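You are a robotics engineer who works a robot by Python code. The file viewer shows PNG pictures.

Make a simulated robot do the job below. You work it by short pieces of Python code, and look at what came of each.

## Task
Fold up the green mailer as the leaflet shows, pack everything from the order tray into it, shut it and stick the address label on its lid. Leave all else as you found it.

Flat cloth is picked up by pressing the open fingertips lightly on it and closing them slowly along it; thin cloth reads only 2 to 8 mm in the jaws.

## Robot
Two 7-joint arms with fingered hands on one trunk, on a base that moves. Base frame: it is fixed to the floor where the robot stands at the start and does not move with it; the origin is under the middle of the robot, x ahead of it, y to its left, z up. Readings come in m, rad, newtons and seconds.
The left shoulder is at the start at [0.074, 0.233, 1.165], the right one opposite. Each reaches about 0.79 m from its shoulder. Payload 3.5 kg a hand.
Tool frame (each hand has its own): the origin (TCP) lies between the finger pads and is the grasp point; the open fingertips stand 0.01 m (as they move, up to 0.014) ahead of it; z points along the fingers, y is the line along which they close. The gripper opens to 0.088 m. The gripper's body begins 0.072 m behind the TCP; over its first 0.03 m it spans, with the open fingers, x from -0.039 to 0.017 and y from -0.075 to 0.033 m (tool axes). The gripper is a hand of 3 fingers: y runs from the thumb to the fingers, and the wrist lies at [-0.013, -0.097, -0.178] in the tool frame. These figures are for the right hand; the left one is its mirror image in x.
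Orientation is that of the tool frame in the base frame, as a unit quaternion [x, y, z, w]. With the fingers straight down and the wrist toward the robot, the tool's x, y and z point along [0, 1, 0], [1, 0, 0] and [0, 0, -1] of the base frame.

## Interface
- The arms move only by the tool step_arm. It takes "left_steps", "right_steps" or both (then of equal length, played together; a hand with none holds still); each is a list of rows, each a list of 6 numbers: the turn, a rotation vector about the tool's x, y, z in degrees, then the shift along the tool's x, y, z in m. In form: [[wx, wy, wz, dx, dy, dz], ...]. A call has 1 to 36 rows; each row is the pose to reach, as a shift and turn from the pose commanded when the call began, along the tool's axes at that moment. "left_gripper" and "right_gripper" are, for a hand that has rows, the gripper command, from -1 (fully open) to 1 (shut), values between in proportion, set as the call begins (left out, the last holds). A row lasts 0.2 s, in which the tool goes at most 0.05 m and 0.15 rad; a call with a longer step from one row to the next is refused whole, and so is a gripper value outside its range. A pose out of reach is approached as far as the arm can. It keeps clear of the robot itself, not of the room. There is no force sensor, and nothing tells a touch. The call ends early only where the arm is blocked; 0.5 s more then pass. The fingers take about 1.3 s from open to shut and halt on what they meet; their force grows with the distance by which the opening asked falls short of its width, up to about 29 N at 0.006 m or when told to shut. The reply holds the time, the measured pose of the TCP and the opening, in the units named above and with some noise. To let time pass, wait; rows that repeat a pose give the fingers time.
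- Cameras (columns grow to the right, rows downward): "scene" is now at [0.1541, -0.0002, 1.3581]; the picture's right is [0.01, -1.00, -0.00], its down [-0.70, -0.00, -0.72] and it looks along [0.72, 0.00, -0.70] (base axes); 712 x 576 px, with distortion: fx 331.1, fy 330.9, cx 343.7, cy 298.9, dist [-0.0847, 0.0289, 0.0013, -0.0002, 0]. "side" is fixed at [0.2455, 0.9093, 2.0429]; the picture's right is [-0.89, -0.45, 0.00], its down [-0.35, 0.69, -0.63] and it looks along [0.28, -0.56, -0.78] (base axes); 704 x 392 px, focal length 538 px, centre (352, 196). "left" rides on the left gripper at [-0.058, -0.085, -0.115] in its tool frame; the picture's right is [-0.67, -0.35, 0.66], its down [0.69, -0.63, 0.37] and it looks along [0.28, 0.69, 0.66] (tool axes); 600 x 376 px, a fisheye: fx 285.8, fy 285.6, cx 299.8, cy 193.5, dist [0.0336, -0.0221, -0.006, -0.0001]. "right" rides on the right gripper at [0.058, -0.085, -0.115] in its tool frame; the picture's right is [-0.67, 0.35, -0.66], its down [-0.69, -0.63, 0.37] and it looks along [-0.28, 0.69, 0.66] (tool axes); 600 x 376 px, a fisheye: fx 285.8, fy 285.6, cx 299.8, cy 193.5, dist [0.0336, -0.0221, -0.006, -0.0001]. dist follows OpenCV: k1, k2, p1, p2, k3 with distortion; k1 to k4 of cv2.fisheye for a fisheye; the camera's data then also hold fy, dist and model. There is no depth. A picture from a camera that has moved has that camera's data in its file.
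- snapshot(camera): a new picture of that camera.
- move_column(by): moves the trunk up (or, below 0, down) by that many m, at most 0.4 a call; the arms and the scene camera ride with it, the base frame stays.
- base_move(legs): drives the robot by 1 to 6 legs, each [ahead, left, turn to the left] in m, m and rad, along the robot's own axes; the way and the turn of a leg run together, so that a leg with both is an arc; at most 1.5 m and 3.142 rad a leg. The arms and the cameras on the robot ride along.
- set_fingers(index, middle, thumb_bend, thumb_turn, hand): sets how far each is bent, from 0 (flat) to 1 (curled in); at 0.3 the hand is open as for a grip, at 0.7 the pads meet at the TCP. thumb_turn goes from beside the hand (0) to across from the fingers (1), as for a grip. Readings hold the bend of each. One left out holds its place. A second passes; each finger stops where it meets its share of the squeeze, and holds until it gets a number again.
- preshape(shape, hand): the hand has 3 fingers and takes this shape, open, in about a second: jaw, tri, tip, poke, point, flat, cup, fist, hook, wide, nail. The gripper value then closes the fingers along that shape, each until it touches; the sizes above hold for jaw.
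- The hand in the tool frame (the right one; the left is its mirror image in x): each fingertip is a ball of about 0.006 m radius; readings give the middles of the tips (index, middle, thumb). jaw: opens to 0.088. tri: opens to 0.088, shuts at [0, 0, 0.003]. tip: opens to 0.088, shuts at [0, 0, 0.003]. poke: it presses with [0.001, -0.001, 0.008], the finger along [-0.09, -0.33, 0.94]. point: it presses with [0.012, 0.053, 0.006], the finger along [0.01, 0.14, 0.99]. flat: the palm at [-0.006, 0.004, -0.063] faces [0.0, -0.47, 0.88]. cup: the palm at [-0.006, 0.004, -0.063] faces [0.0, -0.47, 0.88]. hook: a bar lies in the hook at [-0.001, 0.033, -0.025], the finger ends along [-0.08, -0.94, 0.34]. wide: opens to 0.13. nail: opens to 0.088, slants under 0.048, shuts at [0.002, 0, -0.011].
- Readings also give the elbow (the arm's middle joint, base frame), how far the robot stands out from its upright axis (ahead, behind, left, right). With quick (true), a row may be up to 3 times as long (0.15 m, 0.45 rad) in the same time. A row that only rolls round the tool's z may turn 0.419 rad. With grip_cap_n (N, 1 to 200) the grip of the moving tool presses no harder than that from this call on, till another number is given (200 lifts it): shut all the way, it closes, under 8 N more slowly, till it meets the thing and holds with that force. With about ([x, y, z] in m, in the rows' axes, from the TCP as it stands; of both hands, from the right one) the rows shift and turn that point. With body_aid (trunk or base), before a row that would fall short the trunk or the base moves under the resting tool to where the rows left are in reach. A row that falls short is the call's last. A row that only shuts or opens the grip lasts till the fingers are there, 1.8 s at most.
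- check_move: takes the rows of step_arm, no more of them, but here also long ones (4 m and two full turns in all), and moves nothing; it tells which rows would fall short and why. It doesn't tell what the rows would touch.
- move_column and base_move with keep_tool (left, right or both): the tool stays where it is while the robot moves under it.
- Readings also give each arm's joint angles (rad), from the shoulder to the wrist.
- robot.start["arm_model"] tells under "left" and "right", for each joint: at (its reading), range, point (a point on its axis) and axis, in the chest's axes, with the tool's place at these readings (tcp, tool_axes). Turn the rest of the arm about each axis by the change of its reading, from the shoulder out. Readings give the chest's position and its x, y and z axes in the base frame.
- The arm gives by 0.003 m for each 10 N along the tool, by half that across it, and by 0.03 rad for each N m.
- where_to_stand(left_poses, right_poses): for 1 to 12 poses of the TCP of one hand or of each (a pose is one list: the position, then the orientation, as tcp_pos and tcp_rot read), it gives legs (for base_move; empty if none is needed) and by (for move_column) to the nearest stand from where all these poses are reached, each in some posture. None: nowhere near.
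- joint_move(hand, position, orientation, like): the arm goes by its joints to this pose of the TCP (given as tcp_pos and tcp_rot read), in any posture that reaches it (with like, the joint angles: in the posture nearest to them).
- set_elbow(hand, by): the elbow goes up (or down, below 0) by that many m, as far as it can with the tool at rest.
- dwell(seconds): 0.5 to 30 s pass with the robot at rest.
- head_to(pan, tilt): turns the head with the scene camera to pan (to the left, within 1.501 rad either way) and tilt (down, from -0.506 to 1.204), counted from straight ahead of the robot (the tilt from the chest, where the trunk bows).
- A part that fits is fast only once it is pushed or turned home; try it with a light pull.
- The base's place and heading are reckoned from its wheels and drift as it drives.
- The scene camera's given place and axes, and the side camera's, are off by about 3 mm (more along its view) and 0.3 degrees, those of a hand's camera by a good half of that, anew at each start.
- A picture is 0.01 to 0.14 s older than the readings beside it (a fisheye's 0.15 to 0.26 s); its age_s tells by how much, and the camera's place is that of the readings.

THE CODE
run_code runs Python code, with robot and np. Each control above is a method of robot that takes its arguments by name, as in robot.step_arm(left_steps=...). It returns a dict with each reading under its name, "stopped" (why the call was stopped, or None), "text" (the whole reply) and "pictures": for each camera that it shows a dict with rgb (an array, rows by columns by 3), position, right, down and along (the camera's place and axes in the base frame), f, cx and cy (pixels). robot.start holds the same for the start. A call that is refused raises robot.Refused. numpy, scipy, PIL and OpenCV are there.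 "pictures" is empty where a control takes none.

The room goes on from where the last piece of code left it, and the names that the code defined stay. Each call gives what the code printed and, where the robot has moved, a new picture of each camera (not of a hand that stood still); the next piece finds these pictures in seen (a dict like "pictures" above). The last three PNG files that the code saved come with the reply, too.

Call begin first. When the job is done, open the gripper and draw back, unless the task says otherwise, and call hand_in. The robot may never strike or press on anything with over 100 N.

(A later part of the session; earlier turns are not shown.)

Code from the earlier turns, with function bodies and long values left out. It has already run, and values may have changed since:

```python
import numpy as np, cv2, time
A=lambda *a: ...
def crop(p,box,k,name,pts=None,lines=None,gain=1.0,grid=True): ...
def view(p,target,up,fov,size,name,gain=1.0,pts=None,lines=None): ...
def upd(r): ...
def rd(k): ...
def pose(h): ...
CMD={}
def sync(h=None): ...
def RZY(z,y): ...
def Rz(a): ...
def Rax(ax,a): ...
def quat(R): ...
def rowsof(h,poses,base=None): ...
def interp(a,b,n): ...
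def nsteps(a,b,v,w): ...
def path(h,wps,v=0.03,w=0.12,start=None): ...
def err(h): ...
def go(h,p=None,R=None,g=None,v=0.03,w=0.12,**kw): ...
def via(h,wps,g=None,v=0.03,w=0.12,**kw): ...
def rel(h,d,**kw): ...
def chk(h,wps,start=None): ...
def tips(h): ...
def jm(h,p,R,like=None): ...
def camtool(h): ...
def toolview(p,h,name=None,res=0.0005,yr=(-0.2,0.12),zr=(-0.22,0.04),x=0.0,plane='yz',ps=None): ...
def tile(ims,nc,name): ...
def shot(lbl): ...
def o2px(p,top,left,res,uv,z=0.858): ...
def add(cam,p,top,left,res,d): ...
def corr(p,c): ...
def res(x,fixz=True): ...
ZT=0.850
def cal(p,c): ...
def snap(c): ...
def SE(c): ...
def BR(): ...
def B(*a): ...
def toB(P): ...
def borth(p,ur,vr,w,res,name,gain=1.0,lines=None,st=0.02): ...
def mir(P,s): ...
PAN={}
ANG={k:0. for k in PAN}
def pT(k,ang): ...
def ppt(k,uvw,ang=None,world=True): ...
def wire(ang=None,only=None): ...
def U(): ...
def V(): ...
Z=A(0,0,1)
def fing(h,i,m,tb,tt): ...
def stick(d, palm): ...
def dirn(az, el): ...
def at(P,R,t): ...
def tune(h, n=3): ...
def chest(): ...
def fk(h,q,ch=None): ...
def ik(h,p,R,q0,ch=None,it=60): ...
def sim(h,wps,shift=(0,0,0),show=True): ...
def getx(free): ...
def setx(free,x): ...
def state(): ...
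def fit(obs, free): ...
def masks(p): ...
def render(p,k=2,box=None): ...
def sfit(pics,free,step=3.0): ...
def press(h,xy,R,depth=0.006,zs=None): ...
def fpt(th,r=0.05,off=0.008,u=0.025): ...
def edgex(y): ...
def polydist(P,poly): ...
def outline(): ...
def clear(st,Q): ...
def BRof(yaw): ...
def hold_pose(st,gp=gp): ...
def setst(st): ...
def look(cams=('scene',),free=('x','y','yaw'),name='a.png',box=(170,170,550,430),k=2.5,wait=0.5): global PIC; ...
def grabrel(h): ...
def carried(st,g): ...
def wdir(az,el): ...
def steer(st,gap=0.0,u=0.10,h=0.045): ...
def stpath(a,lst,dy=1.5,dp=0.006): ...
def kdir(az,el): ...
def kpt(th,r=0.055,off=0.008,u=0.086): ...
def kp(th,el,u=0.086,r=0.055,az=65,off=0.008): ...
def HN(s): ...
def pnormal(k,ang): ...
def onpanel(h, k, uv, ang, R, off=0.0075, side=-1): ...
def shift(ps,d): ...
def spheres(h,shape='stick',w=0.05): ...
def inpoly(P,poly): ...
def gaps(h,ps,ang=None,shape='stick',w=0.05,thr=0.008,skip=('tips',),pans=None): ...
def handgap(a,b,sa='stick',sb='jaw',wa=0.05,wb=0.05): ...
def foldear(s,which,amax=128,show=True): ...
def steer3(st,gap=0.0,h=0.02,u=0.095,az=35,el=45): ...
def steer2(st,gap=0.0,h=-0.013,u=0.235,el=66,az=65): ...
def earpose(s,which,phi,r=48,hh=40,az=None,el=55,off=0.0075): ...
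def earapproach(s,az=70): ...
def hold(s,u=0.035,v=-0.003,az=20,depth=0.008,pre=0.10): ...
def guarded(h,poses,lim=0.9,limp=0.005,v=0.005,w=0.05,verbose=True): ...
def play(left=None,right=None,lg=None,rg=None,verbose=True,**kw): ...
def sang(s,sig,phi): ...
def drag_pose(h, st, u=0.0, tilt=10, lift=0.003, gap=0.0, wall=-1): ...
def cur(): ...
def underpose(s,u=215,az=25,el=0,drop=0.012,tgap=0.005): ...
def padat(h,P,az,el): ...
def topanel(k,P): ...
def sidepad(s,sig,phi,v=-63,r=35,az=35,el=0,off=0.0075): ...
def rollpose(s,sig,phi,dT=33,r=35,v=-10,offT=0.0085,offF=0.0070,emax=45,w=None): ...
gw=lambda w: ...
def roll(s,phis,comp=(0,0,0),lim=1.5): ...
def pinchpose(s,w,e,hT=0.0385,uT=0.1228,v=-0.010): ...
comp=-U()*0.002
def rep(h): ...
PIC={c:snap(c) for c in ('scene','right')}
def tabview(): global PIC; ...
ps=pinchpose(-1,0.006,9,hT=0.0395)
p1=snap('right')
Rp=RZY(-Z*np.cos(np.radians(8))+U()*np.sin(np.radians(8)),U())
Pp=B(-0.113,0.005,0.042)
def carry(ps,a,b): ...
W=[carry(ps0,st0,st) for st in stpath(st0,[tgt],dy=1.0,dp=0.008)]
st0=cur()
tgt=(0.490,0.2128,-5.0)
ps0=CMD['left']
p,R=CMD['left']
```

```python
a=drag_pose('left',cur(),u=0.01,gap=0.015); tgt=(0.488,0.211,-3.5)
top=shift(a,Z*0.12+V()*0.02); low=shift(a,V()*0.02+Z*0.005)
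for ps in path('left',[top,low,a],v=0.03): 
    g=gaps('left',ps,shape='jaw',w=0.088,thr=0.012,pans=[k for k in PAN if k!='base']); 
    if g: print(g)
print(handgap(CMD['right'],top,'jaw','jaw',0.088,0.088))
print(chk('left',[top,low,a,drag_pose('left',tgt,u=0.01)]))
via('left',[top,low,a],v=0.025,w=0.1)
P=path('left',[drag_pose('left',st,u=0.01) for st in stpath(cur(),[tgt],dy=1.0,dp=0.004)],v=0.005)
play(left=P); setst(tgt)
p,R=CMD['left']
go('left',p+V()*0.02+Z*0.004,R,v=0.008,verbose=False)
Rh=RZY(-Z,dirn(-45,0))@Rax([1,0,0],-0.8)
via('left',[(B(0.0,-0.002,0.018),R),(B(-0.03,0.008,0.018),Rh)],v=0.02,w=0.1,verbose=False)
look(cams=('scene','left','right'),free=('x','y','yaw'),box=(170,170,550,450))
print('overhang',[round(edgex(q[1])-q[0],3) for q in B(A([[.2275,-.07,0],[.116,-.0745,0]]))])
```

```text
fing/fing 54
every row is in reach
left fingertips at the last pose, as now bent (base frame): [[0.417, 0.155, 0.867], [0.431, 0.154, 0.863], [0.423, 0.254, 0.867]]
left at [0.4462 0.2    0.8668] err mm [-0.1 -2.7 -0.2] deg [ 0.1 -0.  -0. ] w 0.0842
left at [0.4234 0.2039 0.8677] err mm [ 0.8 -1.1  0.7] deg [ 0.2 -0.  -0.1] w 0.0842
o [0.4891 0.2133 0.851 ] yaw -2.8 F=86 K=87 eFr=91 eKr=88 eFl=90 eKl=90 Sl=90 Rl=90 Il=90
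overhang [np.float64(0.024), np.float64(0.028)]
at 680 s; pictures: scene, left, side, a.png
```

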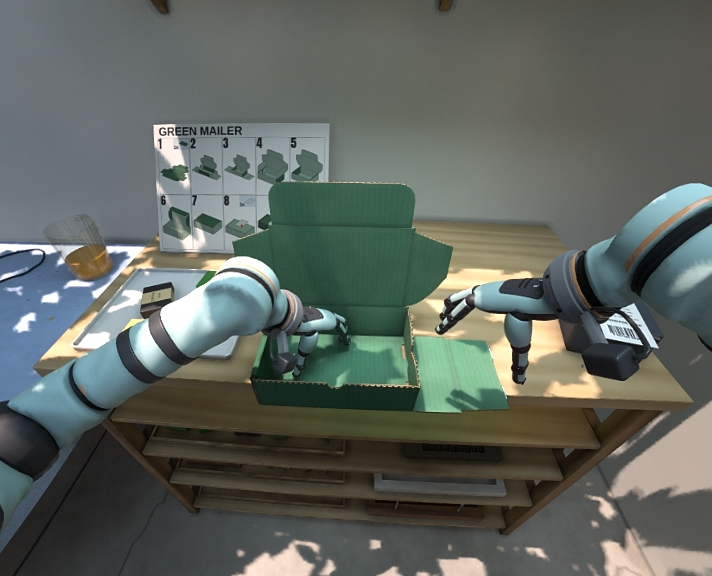

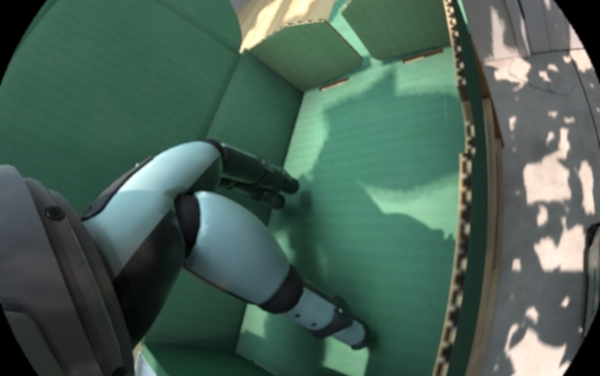

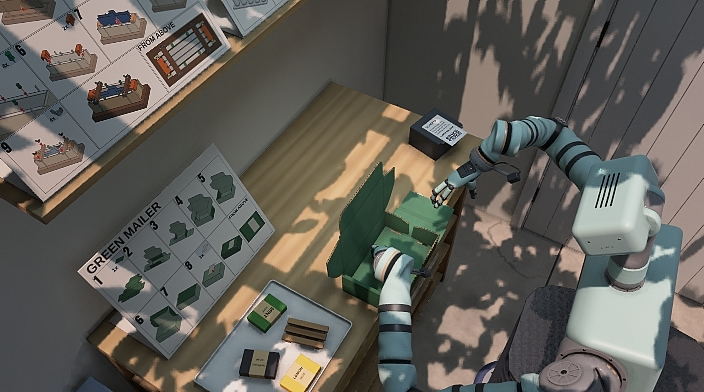

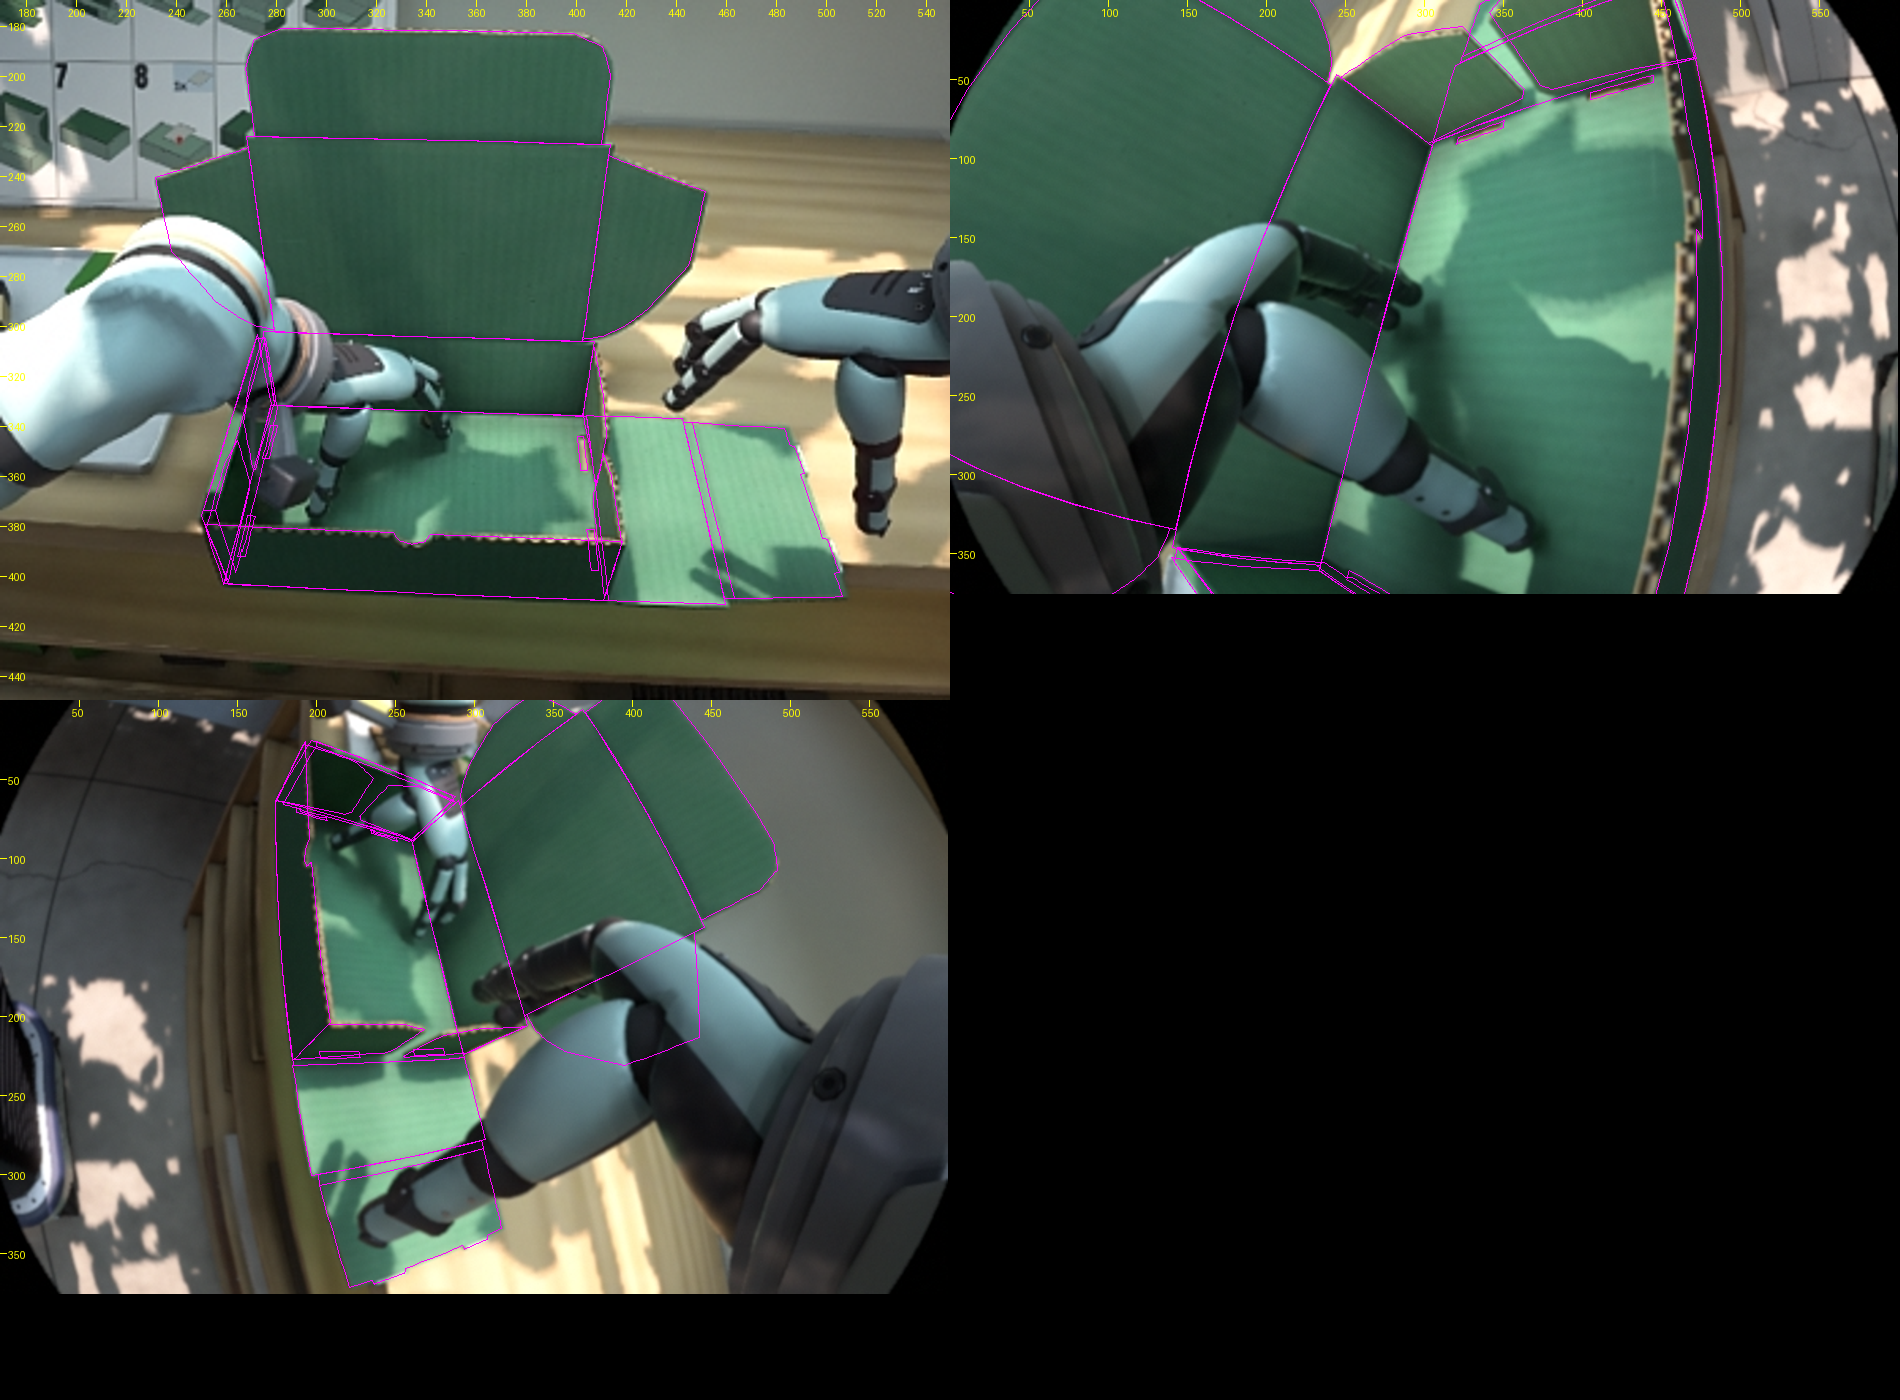

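```python
hold(1,u=-0.03,v=0.008,az=45,depth=0.007,pre=0)
go('right',CMD['right'][0]+A(-0.02,-0.08,0.0))
fing('right',0.25,0,1,0.1)
TM=A(rd('right_fingertips'))[1]
def midpad(s,sig,phi,v,r,az,el,off=0.0075):
    k='r' if s>0 else 'l'; a=sang(s,sig,phi); R=stick(dirn(s*az,el),-Z)
    return at(ppt('I'+k,(s*(192.5+r),v),a)-pnormal('I'+k,a)*off,R,TM)
W1=padat('right',(0.41,-0.06,0.96),60,25); W2=padat('right',(0.375,-0.04,0.89),48,8)
P=B(0.217,-0.06,0); P[0]=edgex(P[1])-0.0075-0.006; P[2]=ZT-0.02; print(toB(P))
vv=toB(P)[1]*1000
w0=at(P,stick(dirn(32,0),-Z),TM); pre=shift(w0,(-0.035,0,0))
LW=[midpad(1,sg,0.2*sg,vv,24.5,32+sg*0.2,sg*0.1) for sg in range(5,61,5)]
print(chk('right',[W1,W2,pre,w0]+LW)); sim('right',[W1,W2,pre,w0,LW[-1]])
for ps in path('right',[W1,W2,pre,w0],v=0.04): 
    g=gaps('right',ps,skip=(),thr=0.02)
    if g: print(g)
```

```text
left at [0.4985 0.2405 0.8612] err mm [-0.1 -2.3  7. ] deg [-0.4 -0.6 -0.1] w 0.085
right at [ 0.3778 -0.0309  1.0044] err mm [ 1.6 -0.4  0.9] deg [ 0. -0. -0.] w 0.0832
right bend [0.26, 0.0, 1.0, 0.28] [[0.0042, 0.0544, -0.0004], [-0.0096, 0.0893, -0.0156], [0.0254, 0.0314, -0.0318]]
[ 0.217 -0.06  -0.021]
every row is in reach
right fingertips at the last pose, as now bent (base frame): [[0.398, 0.049, 0.904], [0.421, 0.048, 0.938], [0.356, 0.039, 0.914]]
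 q [ 0.23  0.84  0.48  2.    2.28 -1.81 -0.15] miss 0.000 margin 0.51 elbow [ 0.07 -0.26  0.89]
 q [-0.01  0.25  0.59  2.14  2.04 -1.67 -0.49] miss 0.000 margin 0.37 elbow [-0.02 -0.12  0.8 ]
 q [-0.21 -0.24  0.44  2.17  1.7  -1.29 -0.99] miss 0.000 margin 0.16 elbow [-0.07  0.03  0.8 ]
 q [-0.13 -0.14  0.38  2.1   1.63 -1.17 -0.96] miss 0.000 margin 0.26 elbow [-0.05 -0.    0.79]
 q [ 0.04  0.19  0.28  2.39  1.51 -1.37 -0.24] miss 0.000 margin 0.12 elbow [-0.   -0.1   0.79]
['tips/Ir 17']
['tips/Ir 16', 'tips/table 8']
at 685 s; pictures: scene, right, left, side
```

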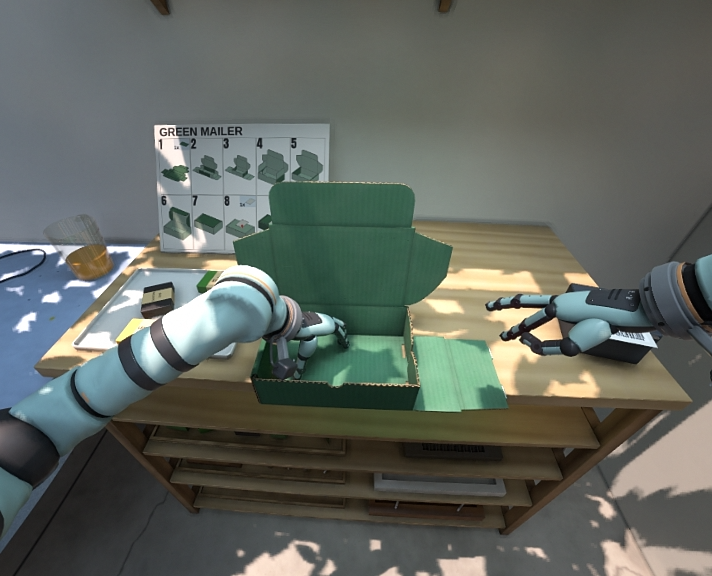

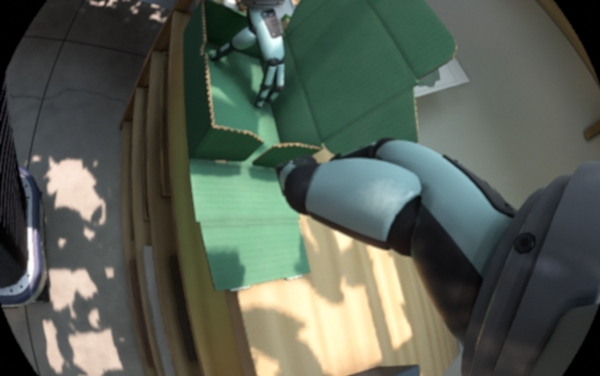

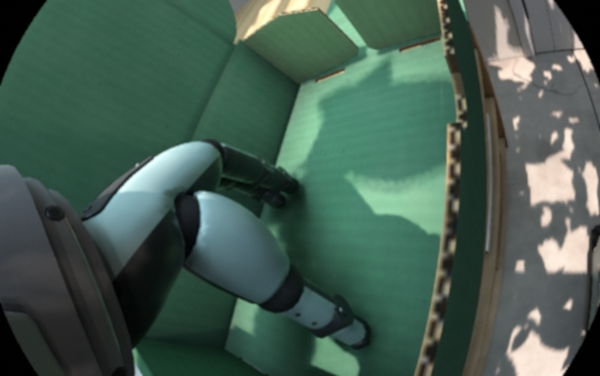

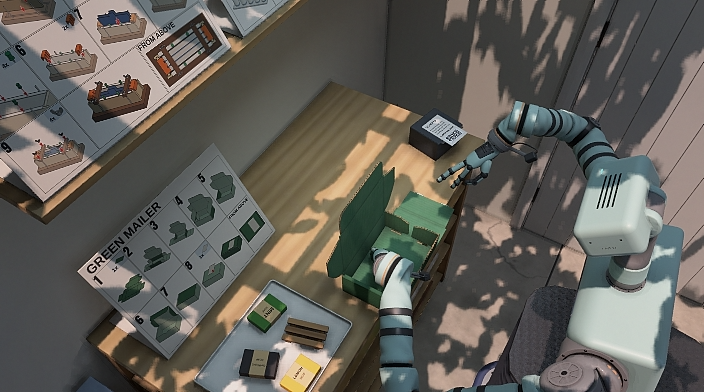

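```python
via('right',[W1],v=0.035); print(rd('right_elbow'),rd('right_joint angles'))
if rd('right_elbow')[2]<0.98:
    upd(robot.set_elbow(hand='right',by=0.07)); print(rd('right_elbow'))
ok=via('right',[W2,pre],v=0.035); print(rd('right_elbow'),rd('right_joint angles'))
TM=A(rd('right_fingertips'))[1]; print(rd('right_fingertips'))
tune('right',2)
ok=ok and go('right',*w0,v=0.008)
if ok:
    go('right',*LW[0],v=0.006,verbose=False)
    via('right',LW[1:],v=0.009,w=0.06)
    ANG.update(sang(1,60,12))
look(cams=('scene','side','left','right'),free=('x','y','yaw'),box=(300,250,550,440),k=3.8)
```

```text
right at [ 0.3747 -0.1232  0.9137] err mm [ 0.5 -0.  -0.4] deg [ 0.2 -0.1 -0.1] w 0.0387
[0.0713, -0.2596, 0.8851] [0.241, 0.819, 0.496, 2.009, 2.278, -1.841, -0.124]
[0.0431, -0.3082, 0.9538]
right at [ 0.3351 -0.0169  0.7543] err mm [ 1.2  0.3 -1. ] deg [0.2 0.1 0.2] w 0.0388
[-0.1135, -0.0717, 0.8129] [-0.325, 0.122, 0.166, 2.168, 1.688, -0.815, -1.051]
[[0.0042, 0.0544, -0.0004], [-0.0102, 0.0904, -0.017], [0.0329, 0.0356, -0.0416]]
tune right [ 0.7  1.  -0.8] [0.1  0.13 0.26]
right at [ 0.3678 -0.018   0.7562] err mm [-1.1 -0.8  0.9] deg [ 0.1  0.2 -0.2] w 0.0389
right at [0.3678 0.0164 0.8704] err mm [-2.4 -0.1  0.8] deg [ 0.1 -0.2 -0.3] w 0.0387
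o [0.4882 0.2133 0.851 ] yaw -2.6 F=86 K=87 eFr=91 eKr=88 Sr=60 Rr=6 Ir=6 eFl=90 eKl=90 Sl=90 Rl=90 Il=90
at 698 s; pictures: scene, right, left, side, a.png
```

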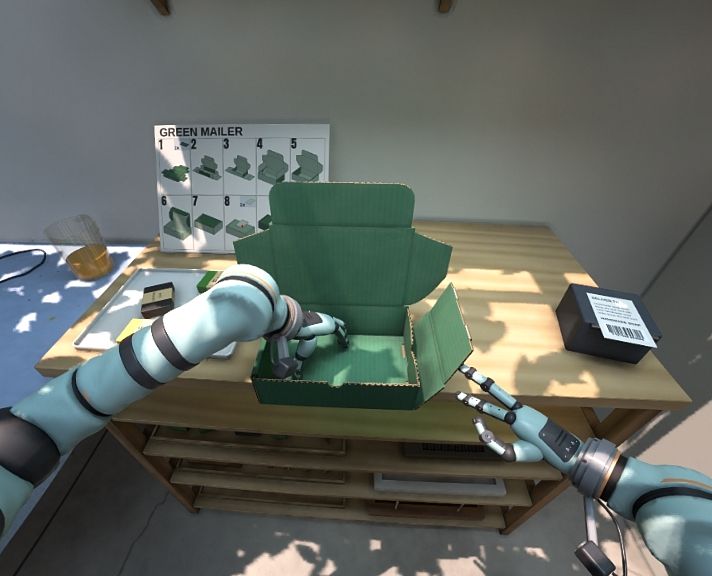

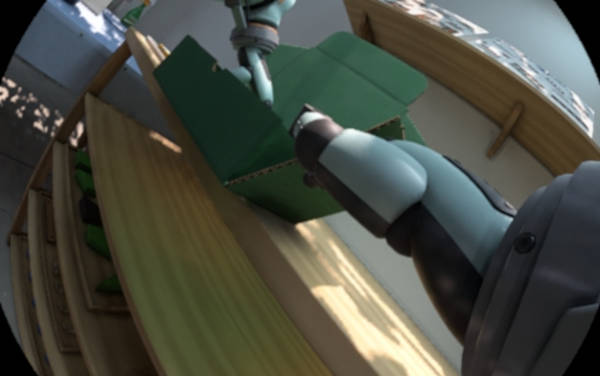

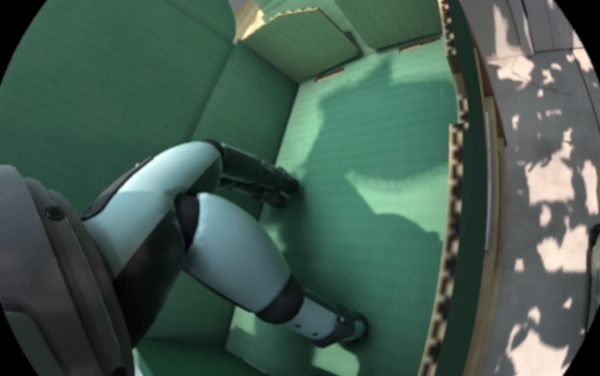

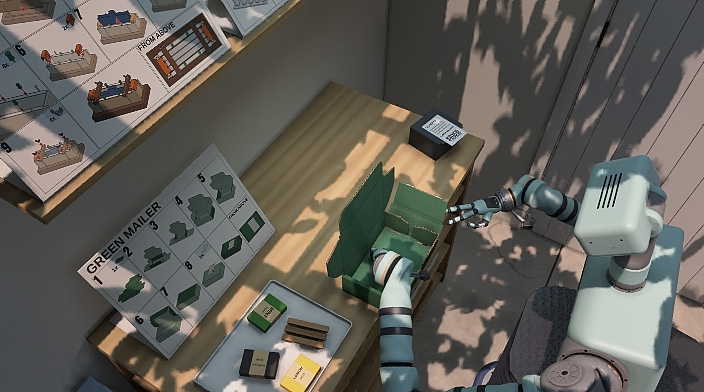

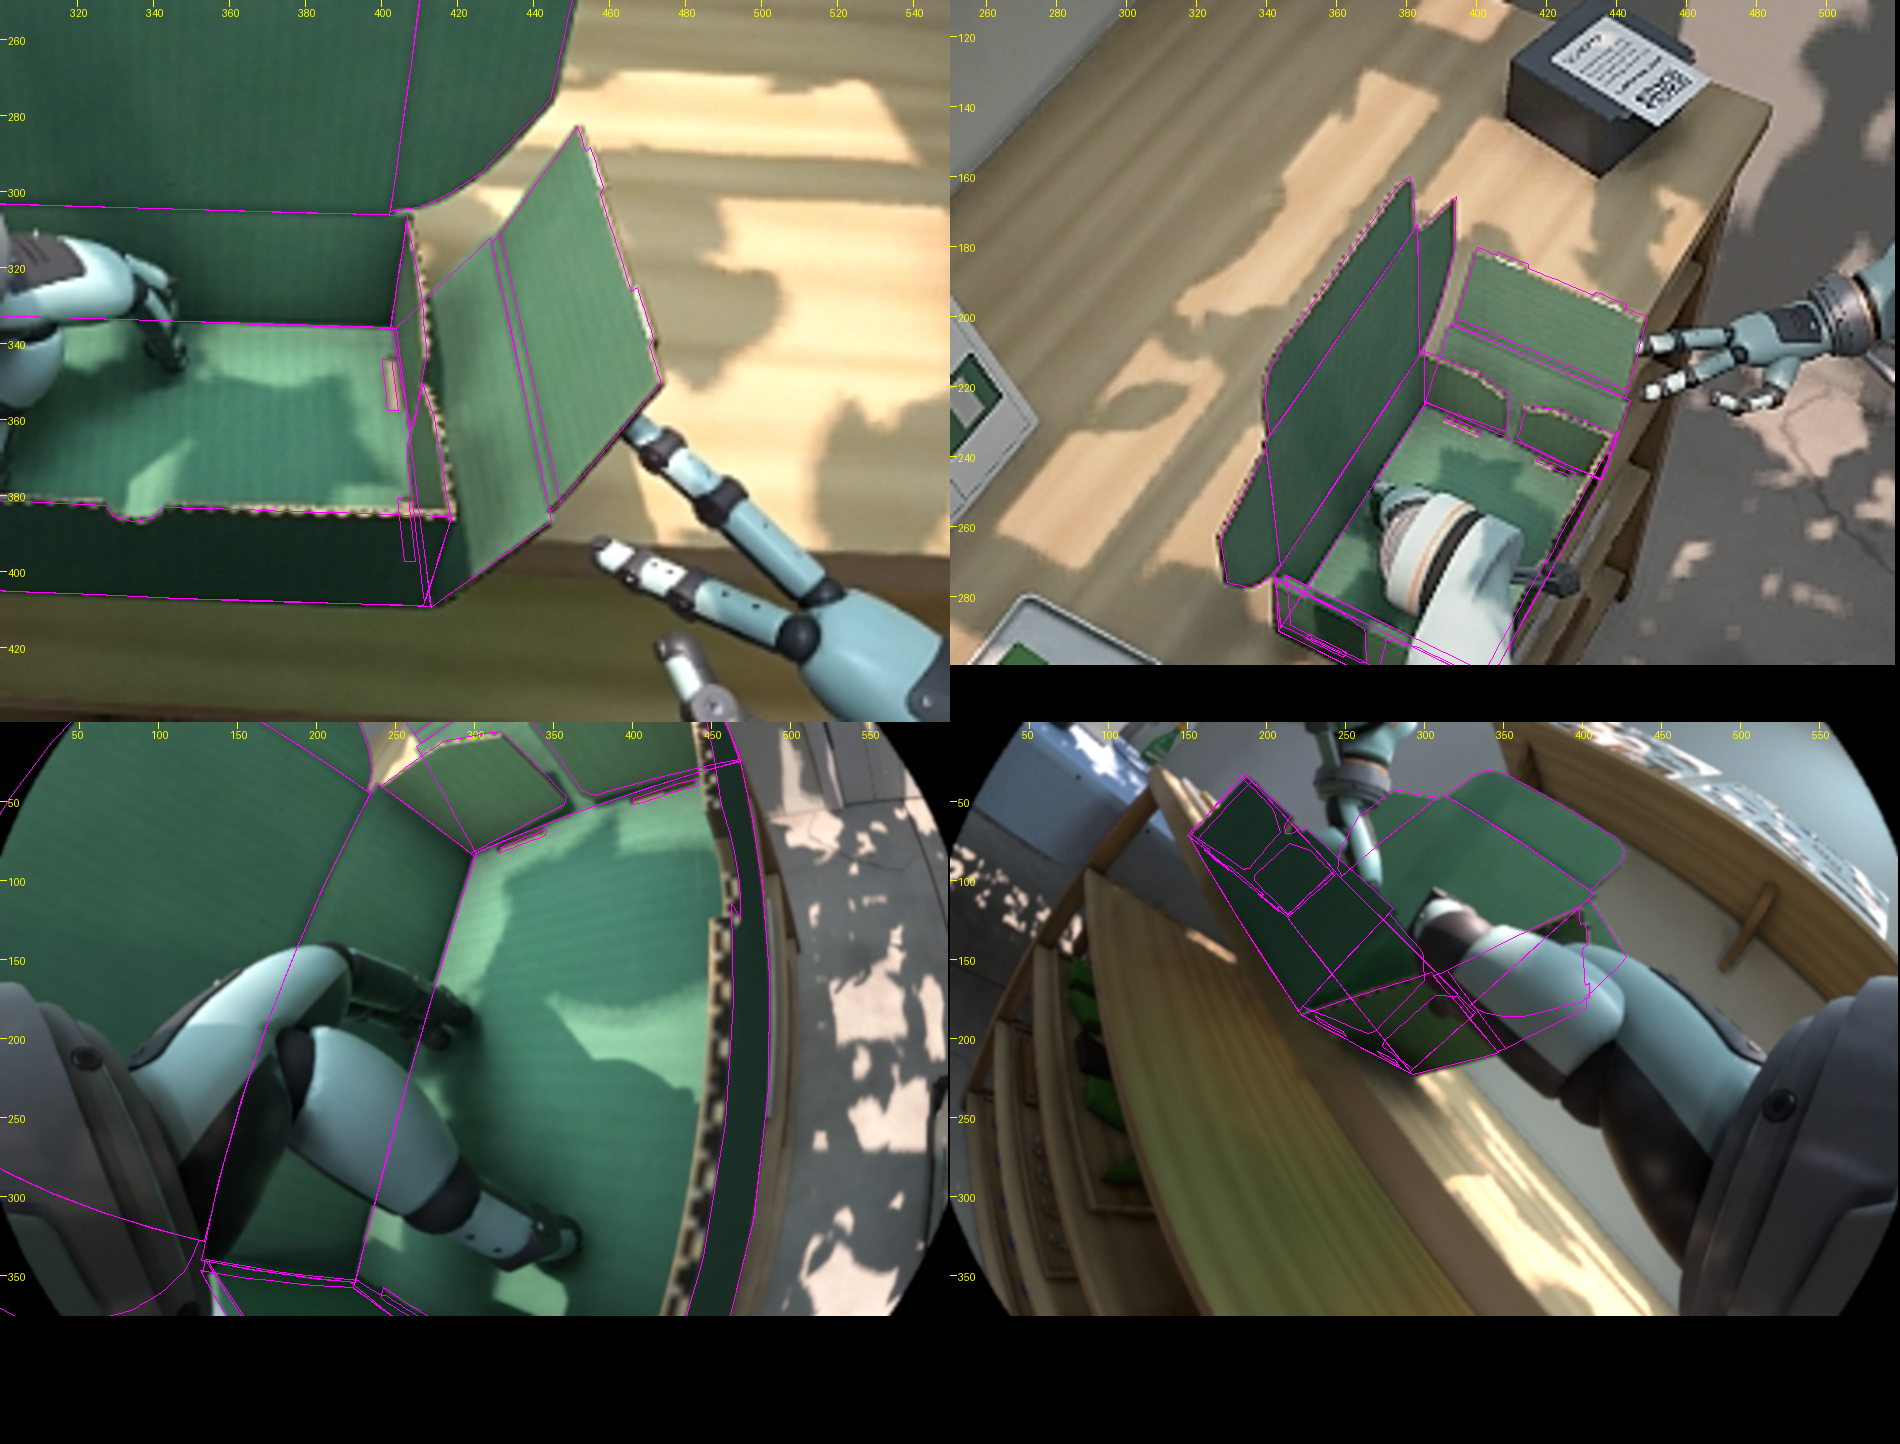

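```python
via('right',[midpad(1,50,8,vv,24.5,44,6),midpad(1,41,4,vv,26,44,6),midpad(1,41,4,vv-8,45,46,6,off=0.028)],v=0.009,w=0.06)
fing('right',0,0,1,0.1)
ANG.update(sang(1,41,4))
look(cams=('scene','side'),free=('x','y','yaw','Sr'),box=(300,250,550,440),k=3.8)
seq=[(41,4),(47,7),(53,10),(59,13),(65,16),(70,18),(75,21),(80,24),(85,28),(89,34)]
W=[sidepad(1,sg,ph,v=-15,r=36,az=58+i*0.7,el=10+i*2.0) for i,(sg,ph) in enumerate(seq)]
a=sidepad(1,41,4,v=-15,r=42,az=58,el=10,off=0.022)
seq2=[(90,ph) for ph in range(42,107,8)]
WB=[sidepad(1,sg,ph,v=-15,r=36,az=64+i*0.8,el=31+i*2.6) for i,(sg,ph) in enumerate(seq2)]
for ps in path('right',[a],v=0.015): print(gaps('right',ps,thr=0.015,skip=()))
for w,(sg,ph) in zip(W+WB,seq+seq2): print(sg,ph,gaps('right',w,sang(1,sg,ph),thr=0.02,pans=['Sr']),handgap(w,CMD['left'],'stick','jaw',0.05,0.088))
print(chk('right',[a]+W+WB)); sim('right',[a,W[-1],WB[-1]])
```

```text
right at [ 0.3592 -0.0439  0.8427] err mm [-1.2 -2.2  0. ] deg [ 0.2 -0.3 -0.3] w 0.0386
right bend [0.06, 0.0, 1.0, 0.09] [[0.01, 0.0736, -0.0128], [-0.009, 0.0896, -0.0162], [0.0329, 0.0356, -0.0416]]
o [0.4875 0.2129 0.851 ] yaw -2.9 F=86 K=87 eFr=91 eKr=88 Sr=39 Rr=2 Ir=2 eFl=90 eKl=90 Sl=90 Rl=90 Il=90
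['tips/Ir 15']
['tips/Ir 13']
['tips/Ir 12']
['tips/Ir 12']
['tips/Ir 11']
41 4 [] tips/fing 195
47 7 [] tips/fing 189
53 10 [] tips/palm 180
59 13 [] tips/palm 170
65 16 [] tips/palm 158
70 18 [] tips/palm 148
75 21 [] tips/palm 137
80 24 [] tips/palm 127
85 28 [] tips/palm 115
89 34 [] tips/palm 104
90 42 [] tips/palm 97
90 50 [] tips/palm 92
90 58 [] tips/palm 87
90 66 [] tips/palm 83
90 74 [] tips/palm 79
90 82 [] tips/palm 75
90 90 [] tips/palm 72
90 98 [] tips/palm 71
90 106 [] tips/palm 70
every row is in reach
right fingertips at the last pose, as now bent (base frame): [[0.459, 0.141, 0.93], [0.479, 0.141, 0.924], [0.42, 0.11, 0.956]]
 q [ 0.19  0.81  0.13  1.92  2.06 -1.1  -0.62] miss 0.000 margin 0.59 elbow [ 0.06 -0.25  0.87]
 q [ 0.68  1.06 -0.28  2.09  1.82 -1.2   0.08] miss 0.000 margin 0.42 elbow [ 0.17 -0.27  0.96]
 q [ 1.13  1.04 -0.66  1.94  1.97 -1.6   0.33] miss 0.000 margin 0.57 elbow [ 0.25 -0.24  1.02]
at 706 s; pictures: scene, right, side, a.png
```

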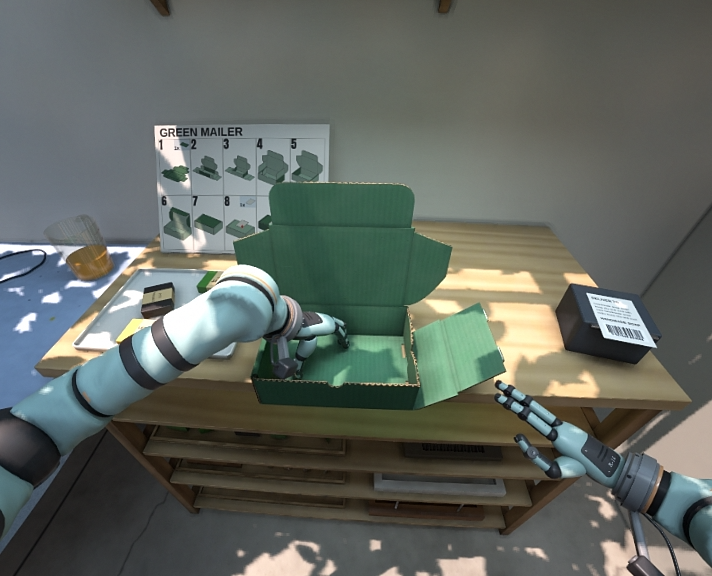

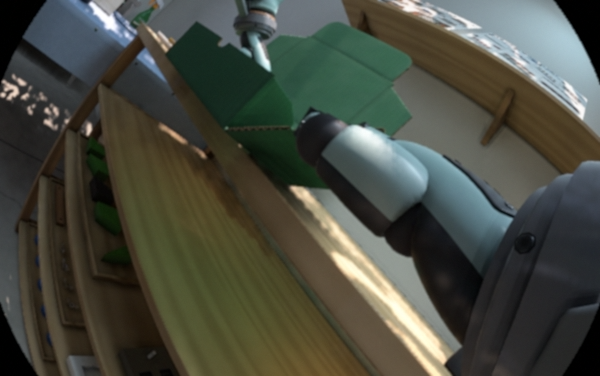

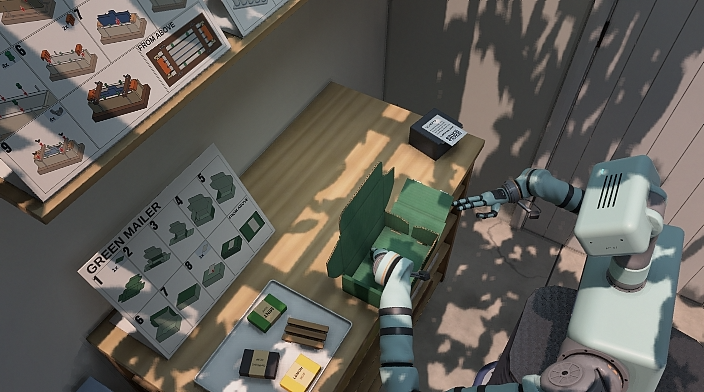

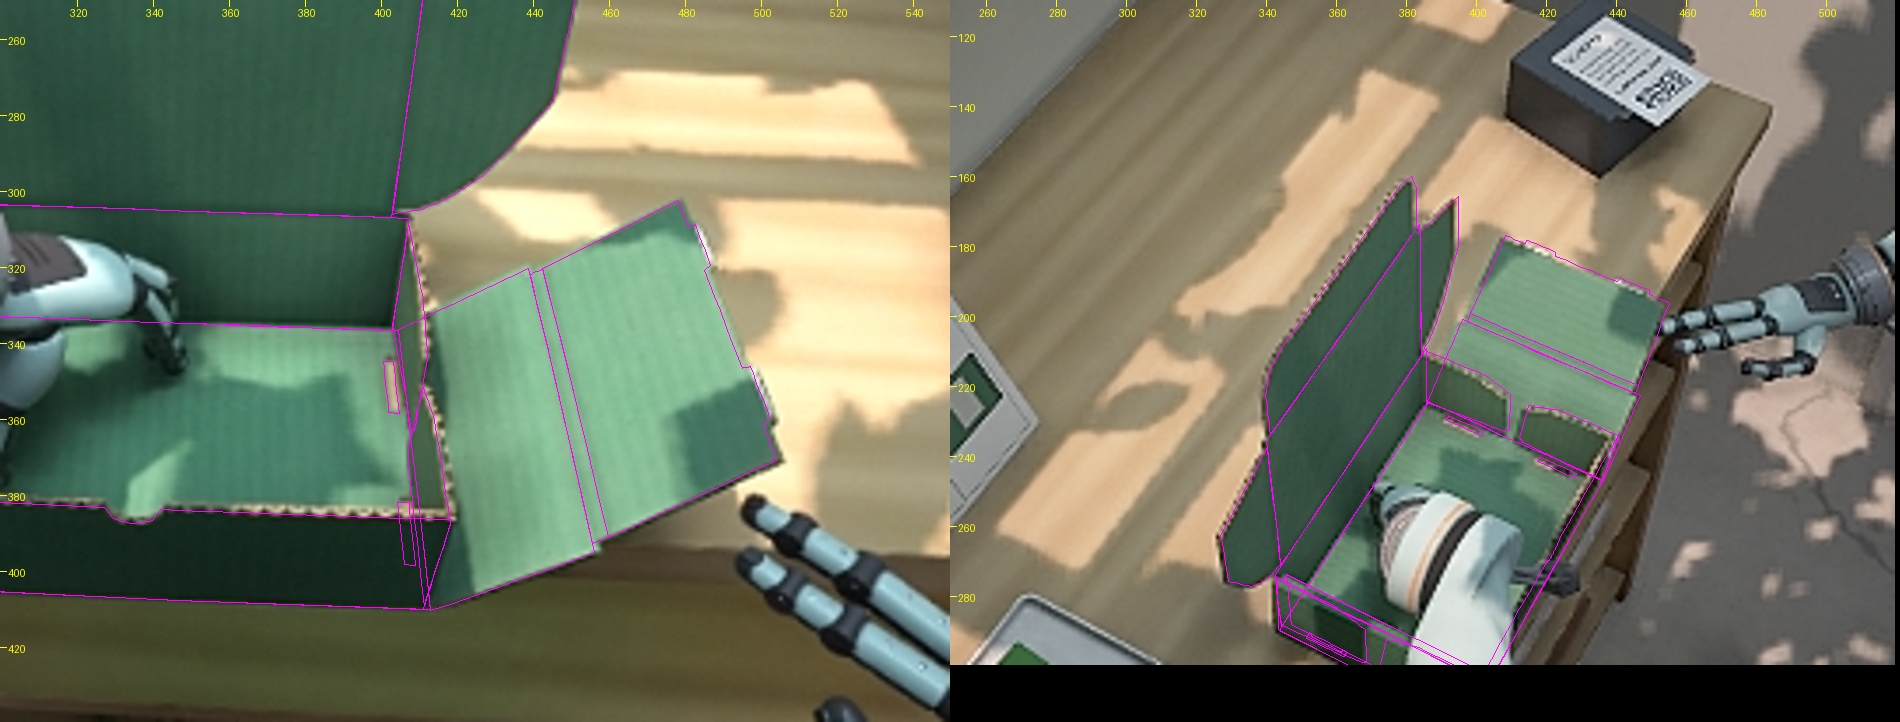

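```python
via('right',[a],v=0.015)
via('right',W,v=0.007,w=0.06)
guarded('right',WB,lim=1.4,limp=0.0055,v=0.007)
ANG.update(sang(1,90,98))
look(cams=('scene','side','left','right'),free=('x','y','yaw'),box=(300,250,550,440),k=3.8)
```

```text
right at [ 0.4261 -0.0554  0.8521] err mm [-2.3 -2.   0.3] deg [-0.2 -0.2 -0.1] w 0.0397
right at [0.4303 0.0434 0.9211] err mm [-1.5 -1.4  1.1] deg [ 0.1 -0.3 -0.5] w 0.04
0 [-2.5 -0.6  1.8] [ 0.3 -0.1 -0.4] | 1 [ 0.5 -2.   0.2] [ 0.6 -0.1 -0.9] | 2 [ 0.2 -1.8  1.5] [ 0.4 -0.1 -0.1] | 3 [-0.5 -0.1  1.7] [ 0.3 -0.1 -0.4] | 4 [-1.1 -0.   0.9] [ 0.5 -0.5 -0.2] | 5 [ 0.1 -1.   0.6] [ 0.4 -0.5 -0.2] | 6 [-1.3 -0.4  2.9] [ 0.4 -0.4 -0.3] | 7 [-0.5 -0.7  1.6] [ 0.1 -0.2 -0.1] | 8 [-0.1  0.6  1.6] [ 0.4 -0.2 -0.4] | 
o [0.489  0.2139 0.851 ] yaw -2.5 F=86 K=87 eFr=91 eKr=88 Sr=90 Rr=49 Ir=49 eFl=90 eKl=90 Sl=90 Rl=90 Il=90
at 722 s; pictures: scene, right, side, a.png
```

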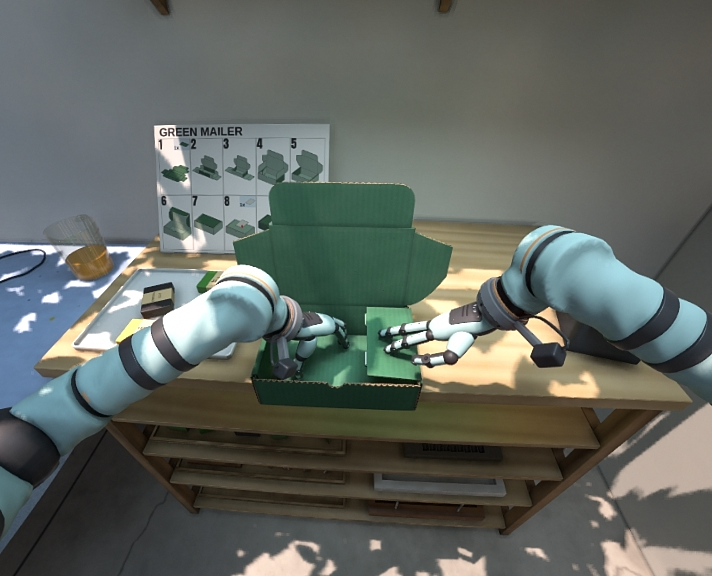

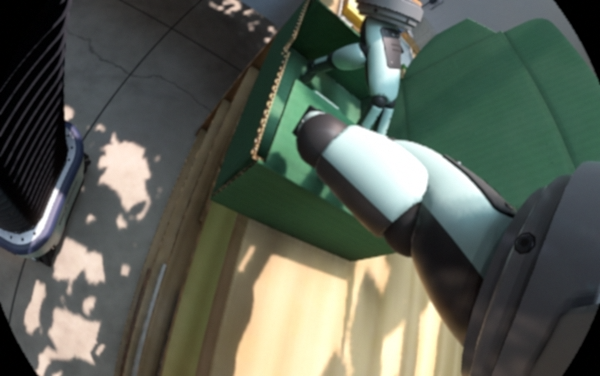

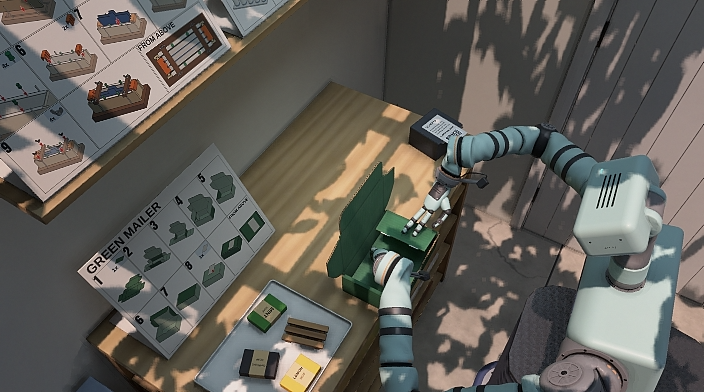

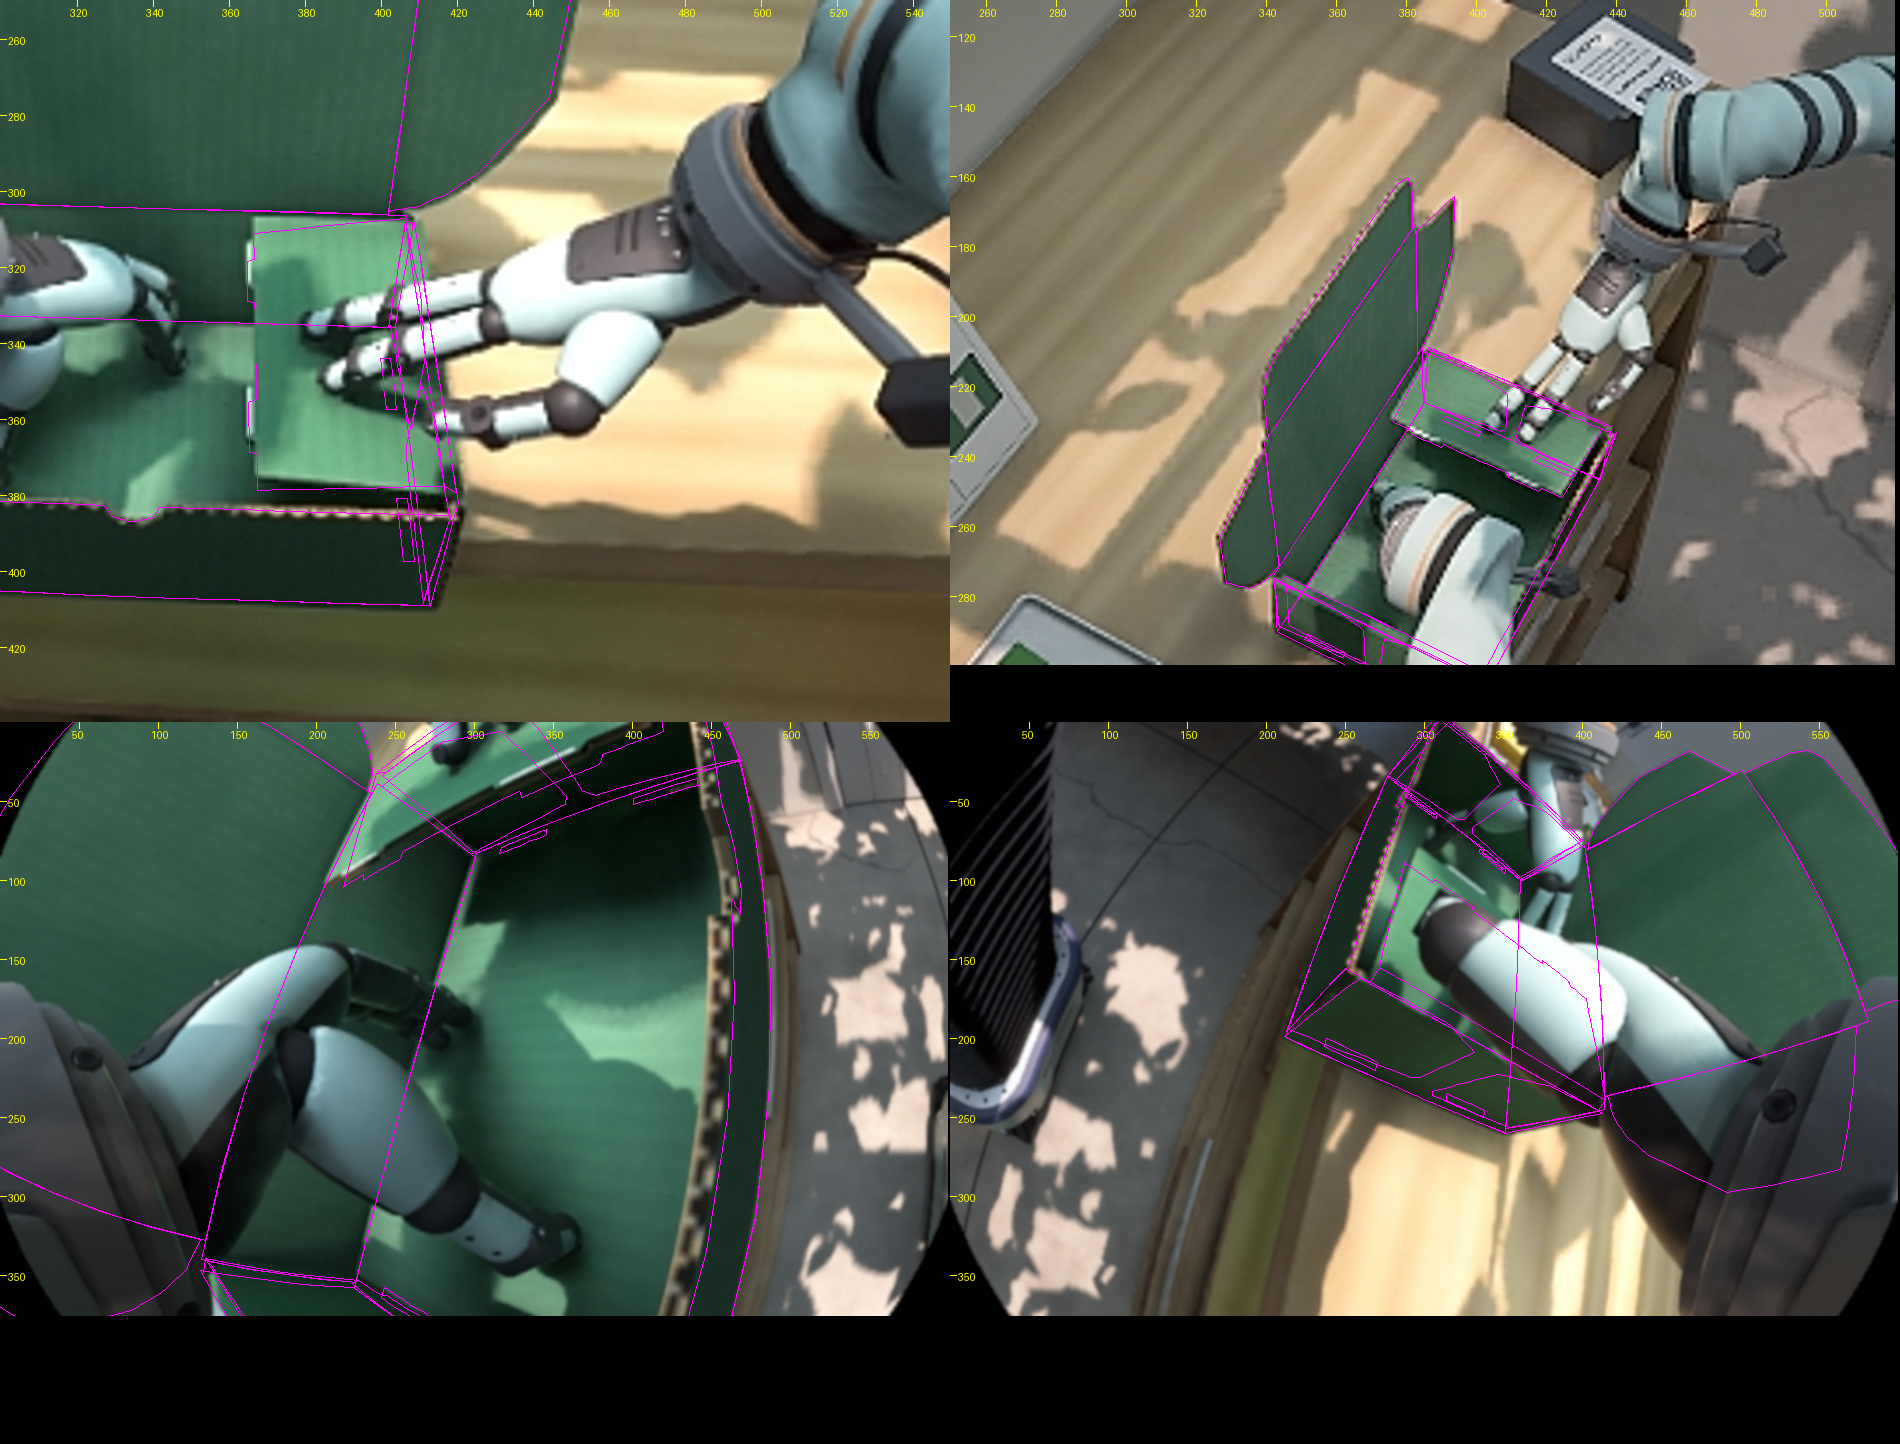

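```python
seq=[(90,90),(86,80),(78,70),(70,62),(62,56)]
W=[sidepad(1,sg,ph,v=-15,r=36,az=68,el=48) for sg,ph in seq]+[sidepad(1,62,56,v=-15,r=36,az=68,el=48,off=0.045)]
via('right',W,v=0.008)
upd(robot.preshape(shape='jaw',hand='right')); 
ANG.update(sang(1,70,62))
look(cams=('scene','side','left','right'),free=('x','y','yaw','Sr','Ir'),box=(300,250,550,440),k=3.8)
rollpose.__defaults__=(33,41,-10,0.0085,0.0070,45,None)
for ph in range(90,181,15):
    ps,w,e=rollpose(1,90,ph); print(ph,round(w,4),round(e),gaps('right',ps,sang(1,90,ph),'jaw',w,0.03,pans=['Wr','lid']),handgap(ps,CMD['left'],'jaw','jaw',w,0.088))
ps,w0,e0=rollpose(1,90,90)
sg0,ph0=ANG['Sr'],ANG['Rr']+ANG['Ir']
a=rollpose(1,sg0,ph0,w=w0,offF=0.03,emax=e0)[0]
for ps in path('right',[a],v=0.02): print(gaps('right',ps,shape='jaw',w=0.07,thr=0.02,skip=()),end='')
W=[a,rollpose(1,90,90)[0],rollpose(1,90,135)[0],rollpose(1,90,170)[0]]
print(chk('right',W)); sim('right',W)
```

```text
right at [ 0.4304 -0.0374  0.9581] err mm [-1.5 -1.7 -0.9] deg [ 0.2  0.  -0.2] w 0.0404
o [0.489  0.2125 0.851 ] yaw -2.4 F=86 K=87 eFr=91 eKr=88 Sr=68 Rr=31 Ir=40 eFl=90 eKl=90 Sl=90 Rl=90 Il=90
90 0.0581 40 [] tips/palm 66
105 0.0523 31 [] fing/palm 63
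120 0.0454 22 [] fing/palm 62
135 0.0378 13 [] fing/fing 63
150 0.0294 4 [] fing/palm 62
165 0.0206 -7 [] fing/fing 63
180 0.0114 -20 ['fing/table 30'] palm/palm 57
[][][][][][][]every row is in reach
right fingertips at the last pose, as now bent (base frame): [[0.471, 0.15, 0.876], [0.485, 0.151, 0.876], [0.471, 0.054, 0.897]]
 q [ 0.8   0.79 -0.18  1.57  2.52 -1.54 -0.59] miss 0.000 margin 0.34 elbow [ 0.22 -0.21  0.93]
 q [ 0.8   0.65 -0.25  1.57  2.34 -1.45 -0.63] miss 0.000 margin 0.52 elbow [ 0.23 -0.18  0.9 ]
 q [ 1.01  0.78 -0.5   1.63  2.13 -1.53 -0.32] miss 0.000 margin 0.73 elbow [ 0.26 -0.19  0.96]
 q [ 1.26  0.79 -0.77  1.61  2.06 -1.75 -0.02] miss 0.000 margin 0.80 elbow [ 0.3  -0.17  1.01]
at 731 s; pictures: scene, right, side, a.png
```

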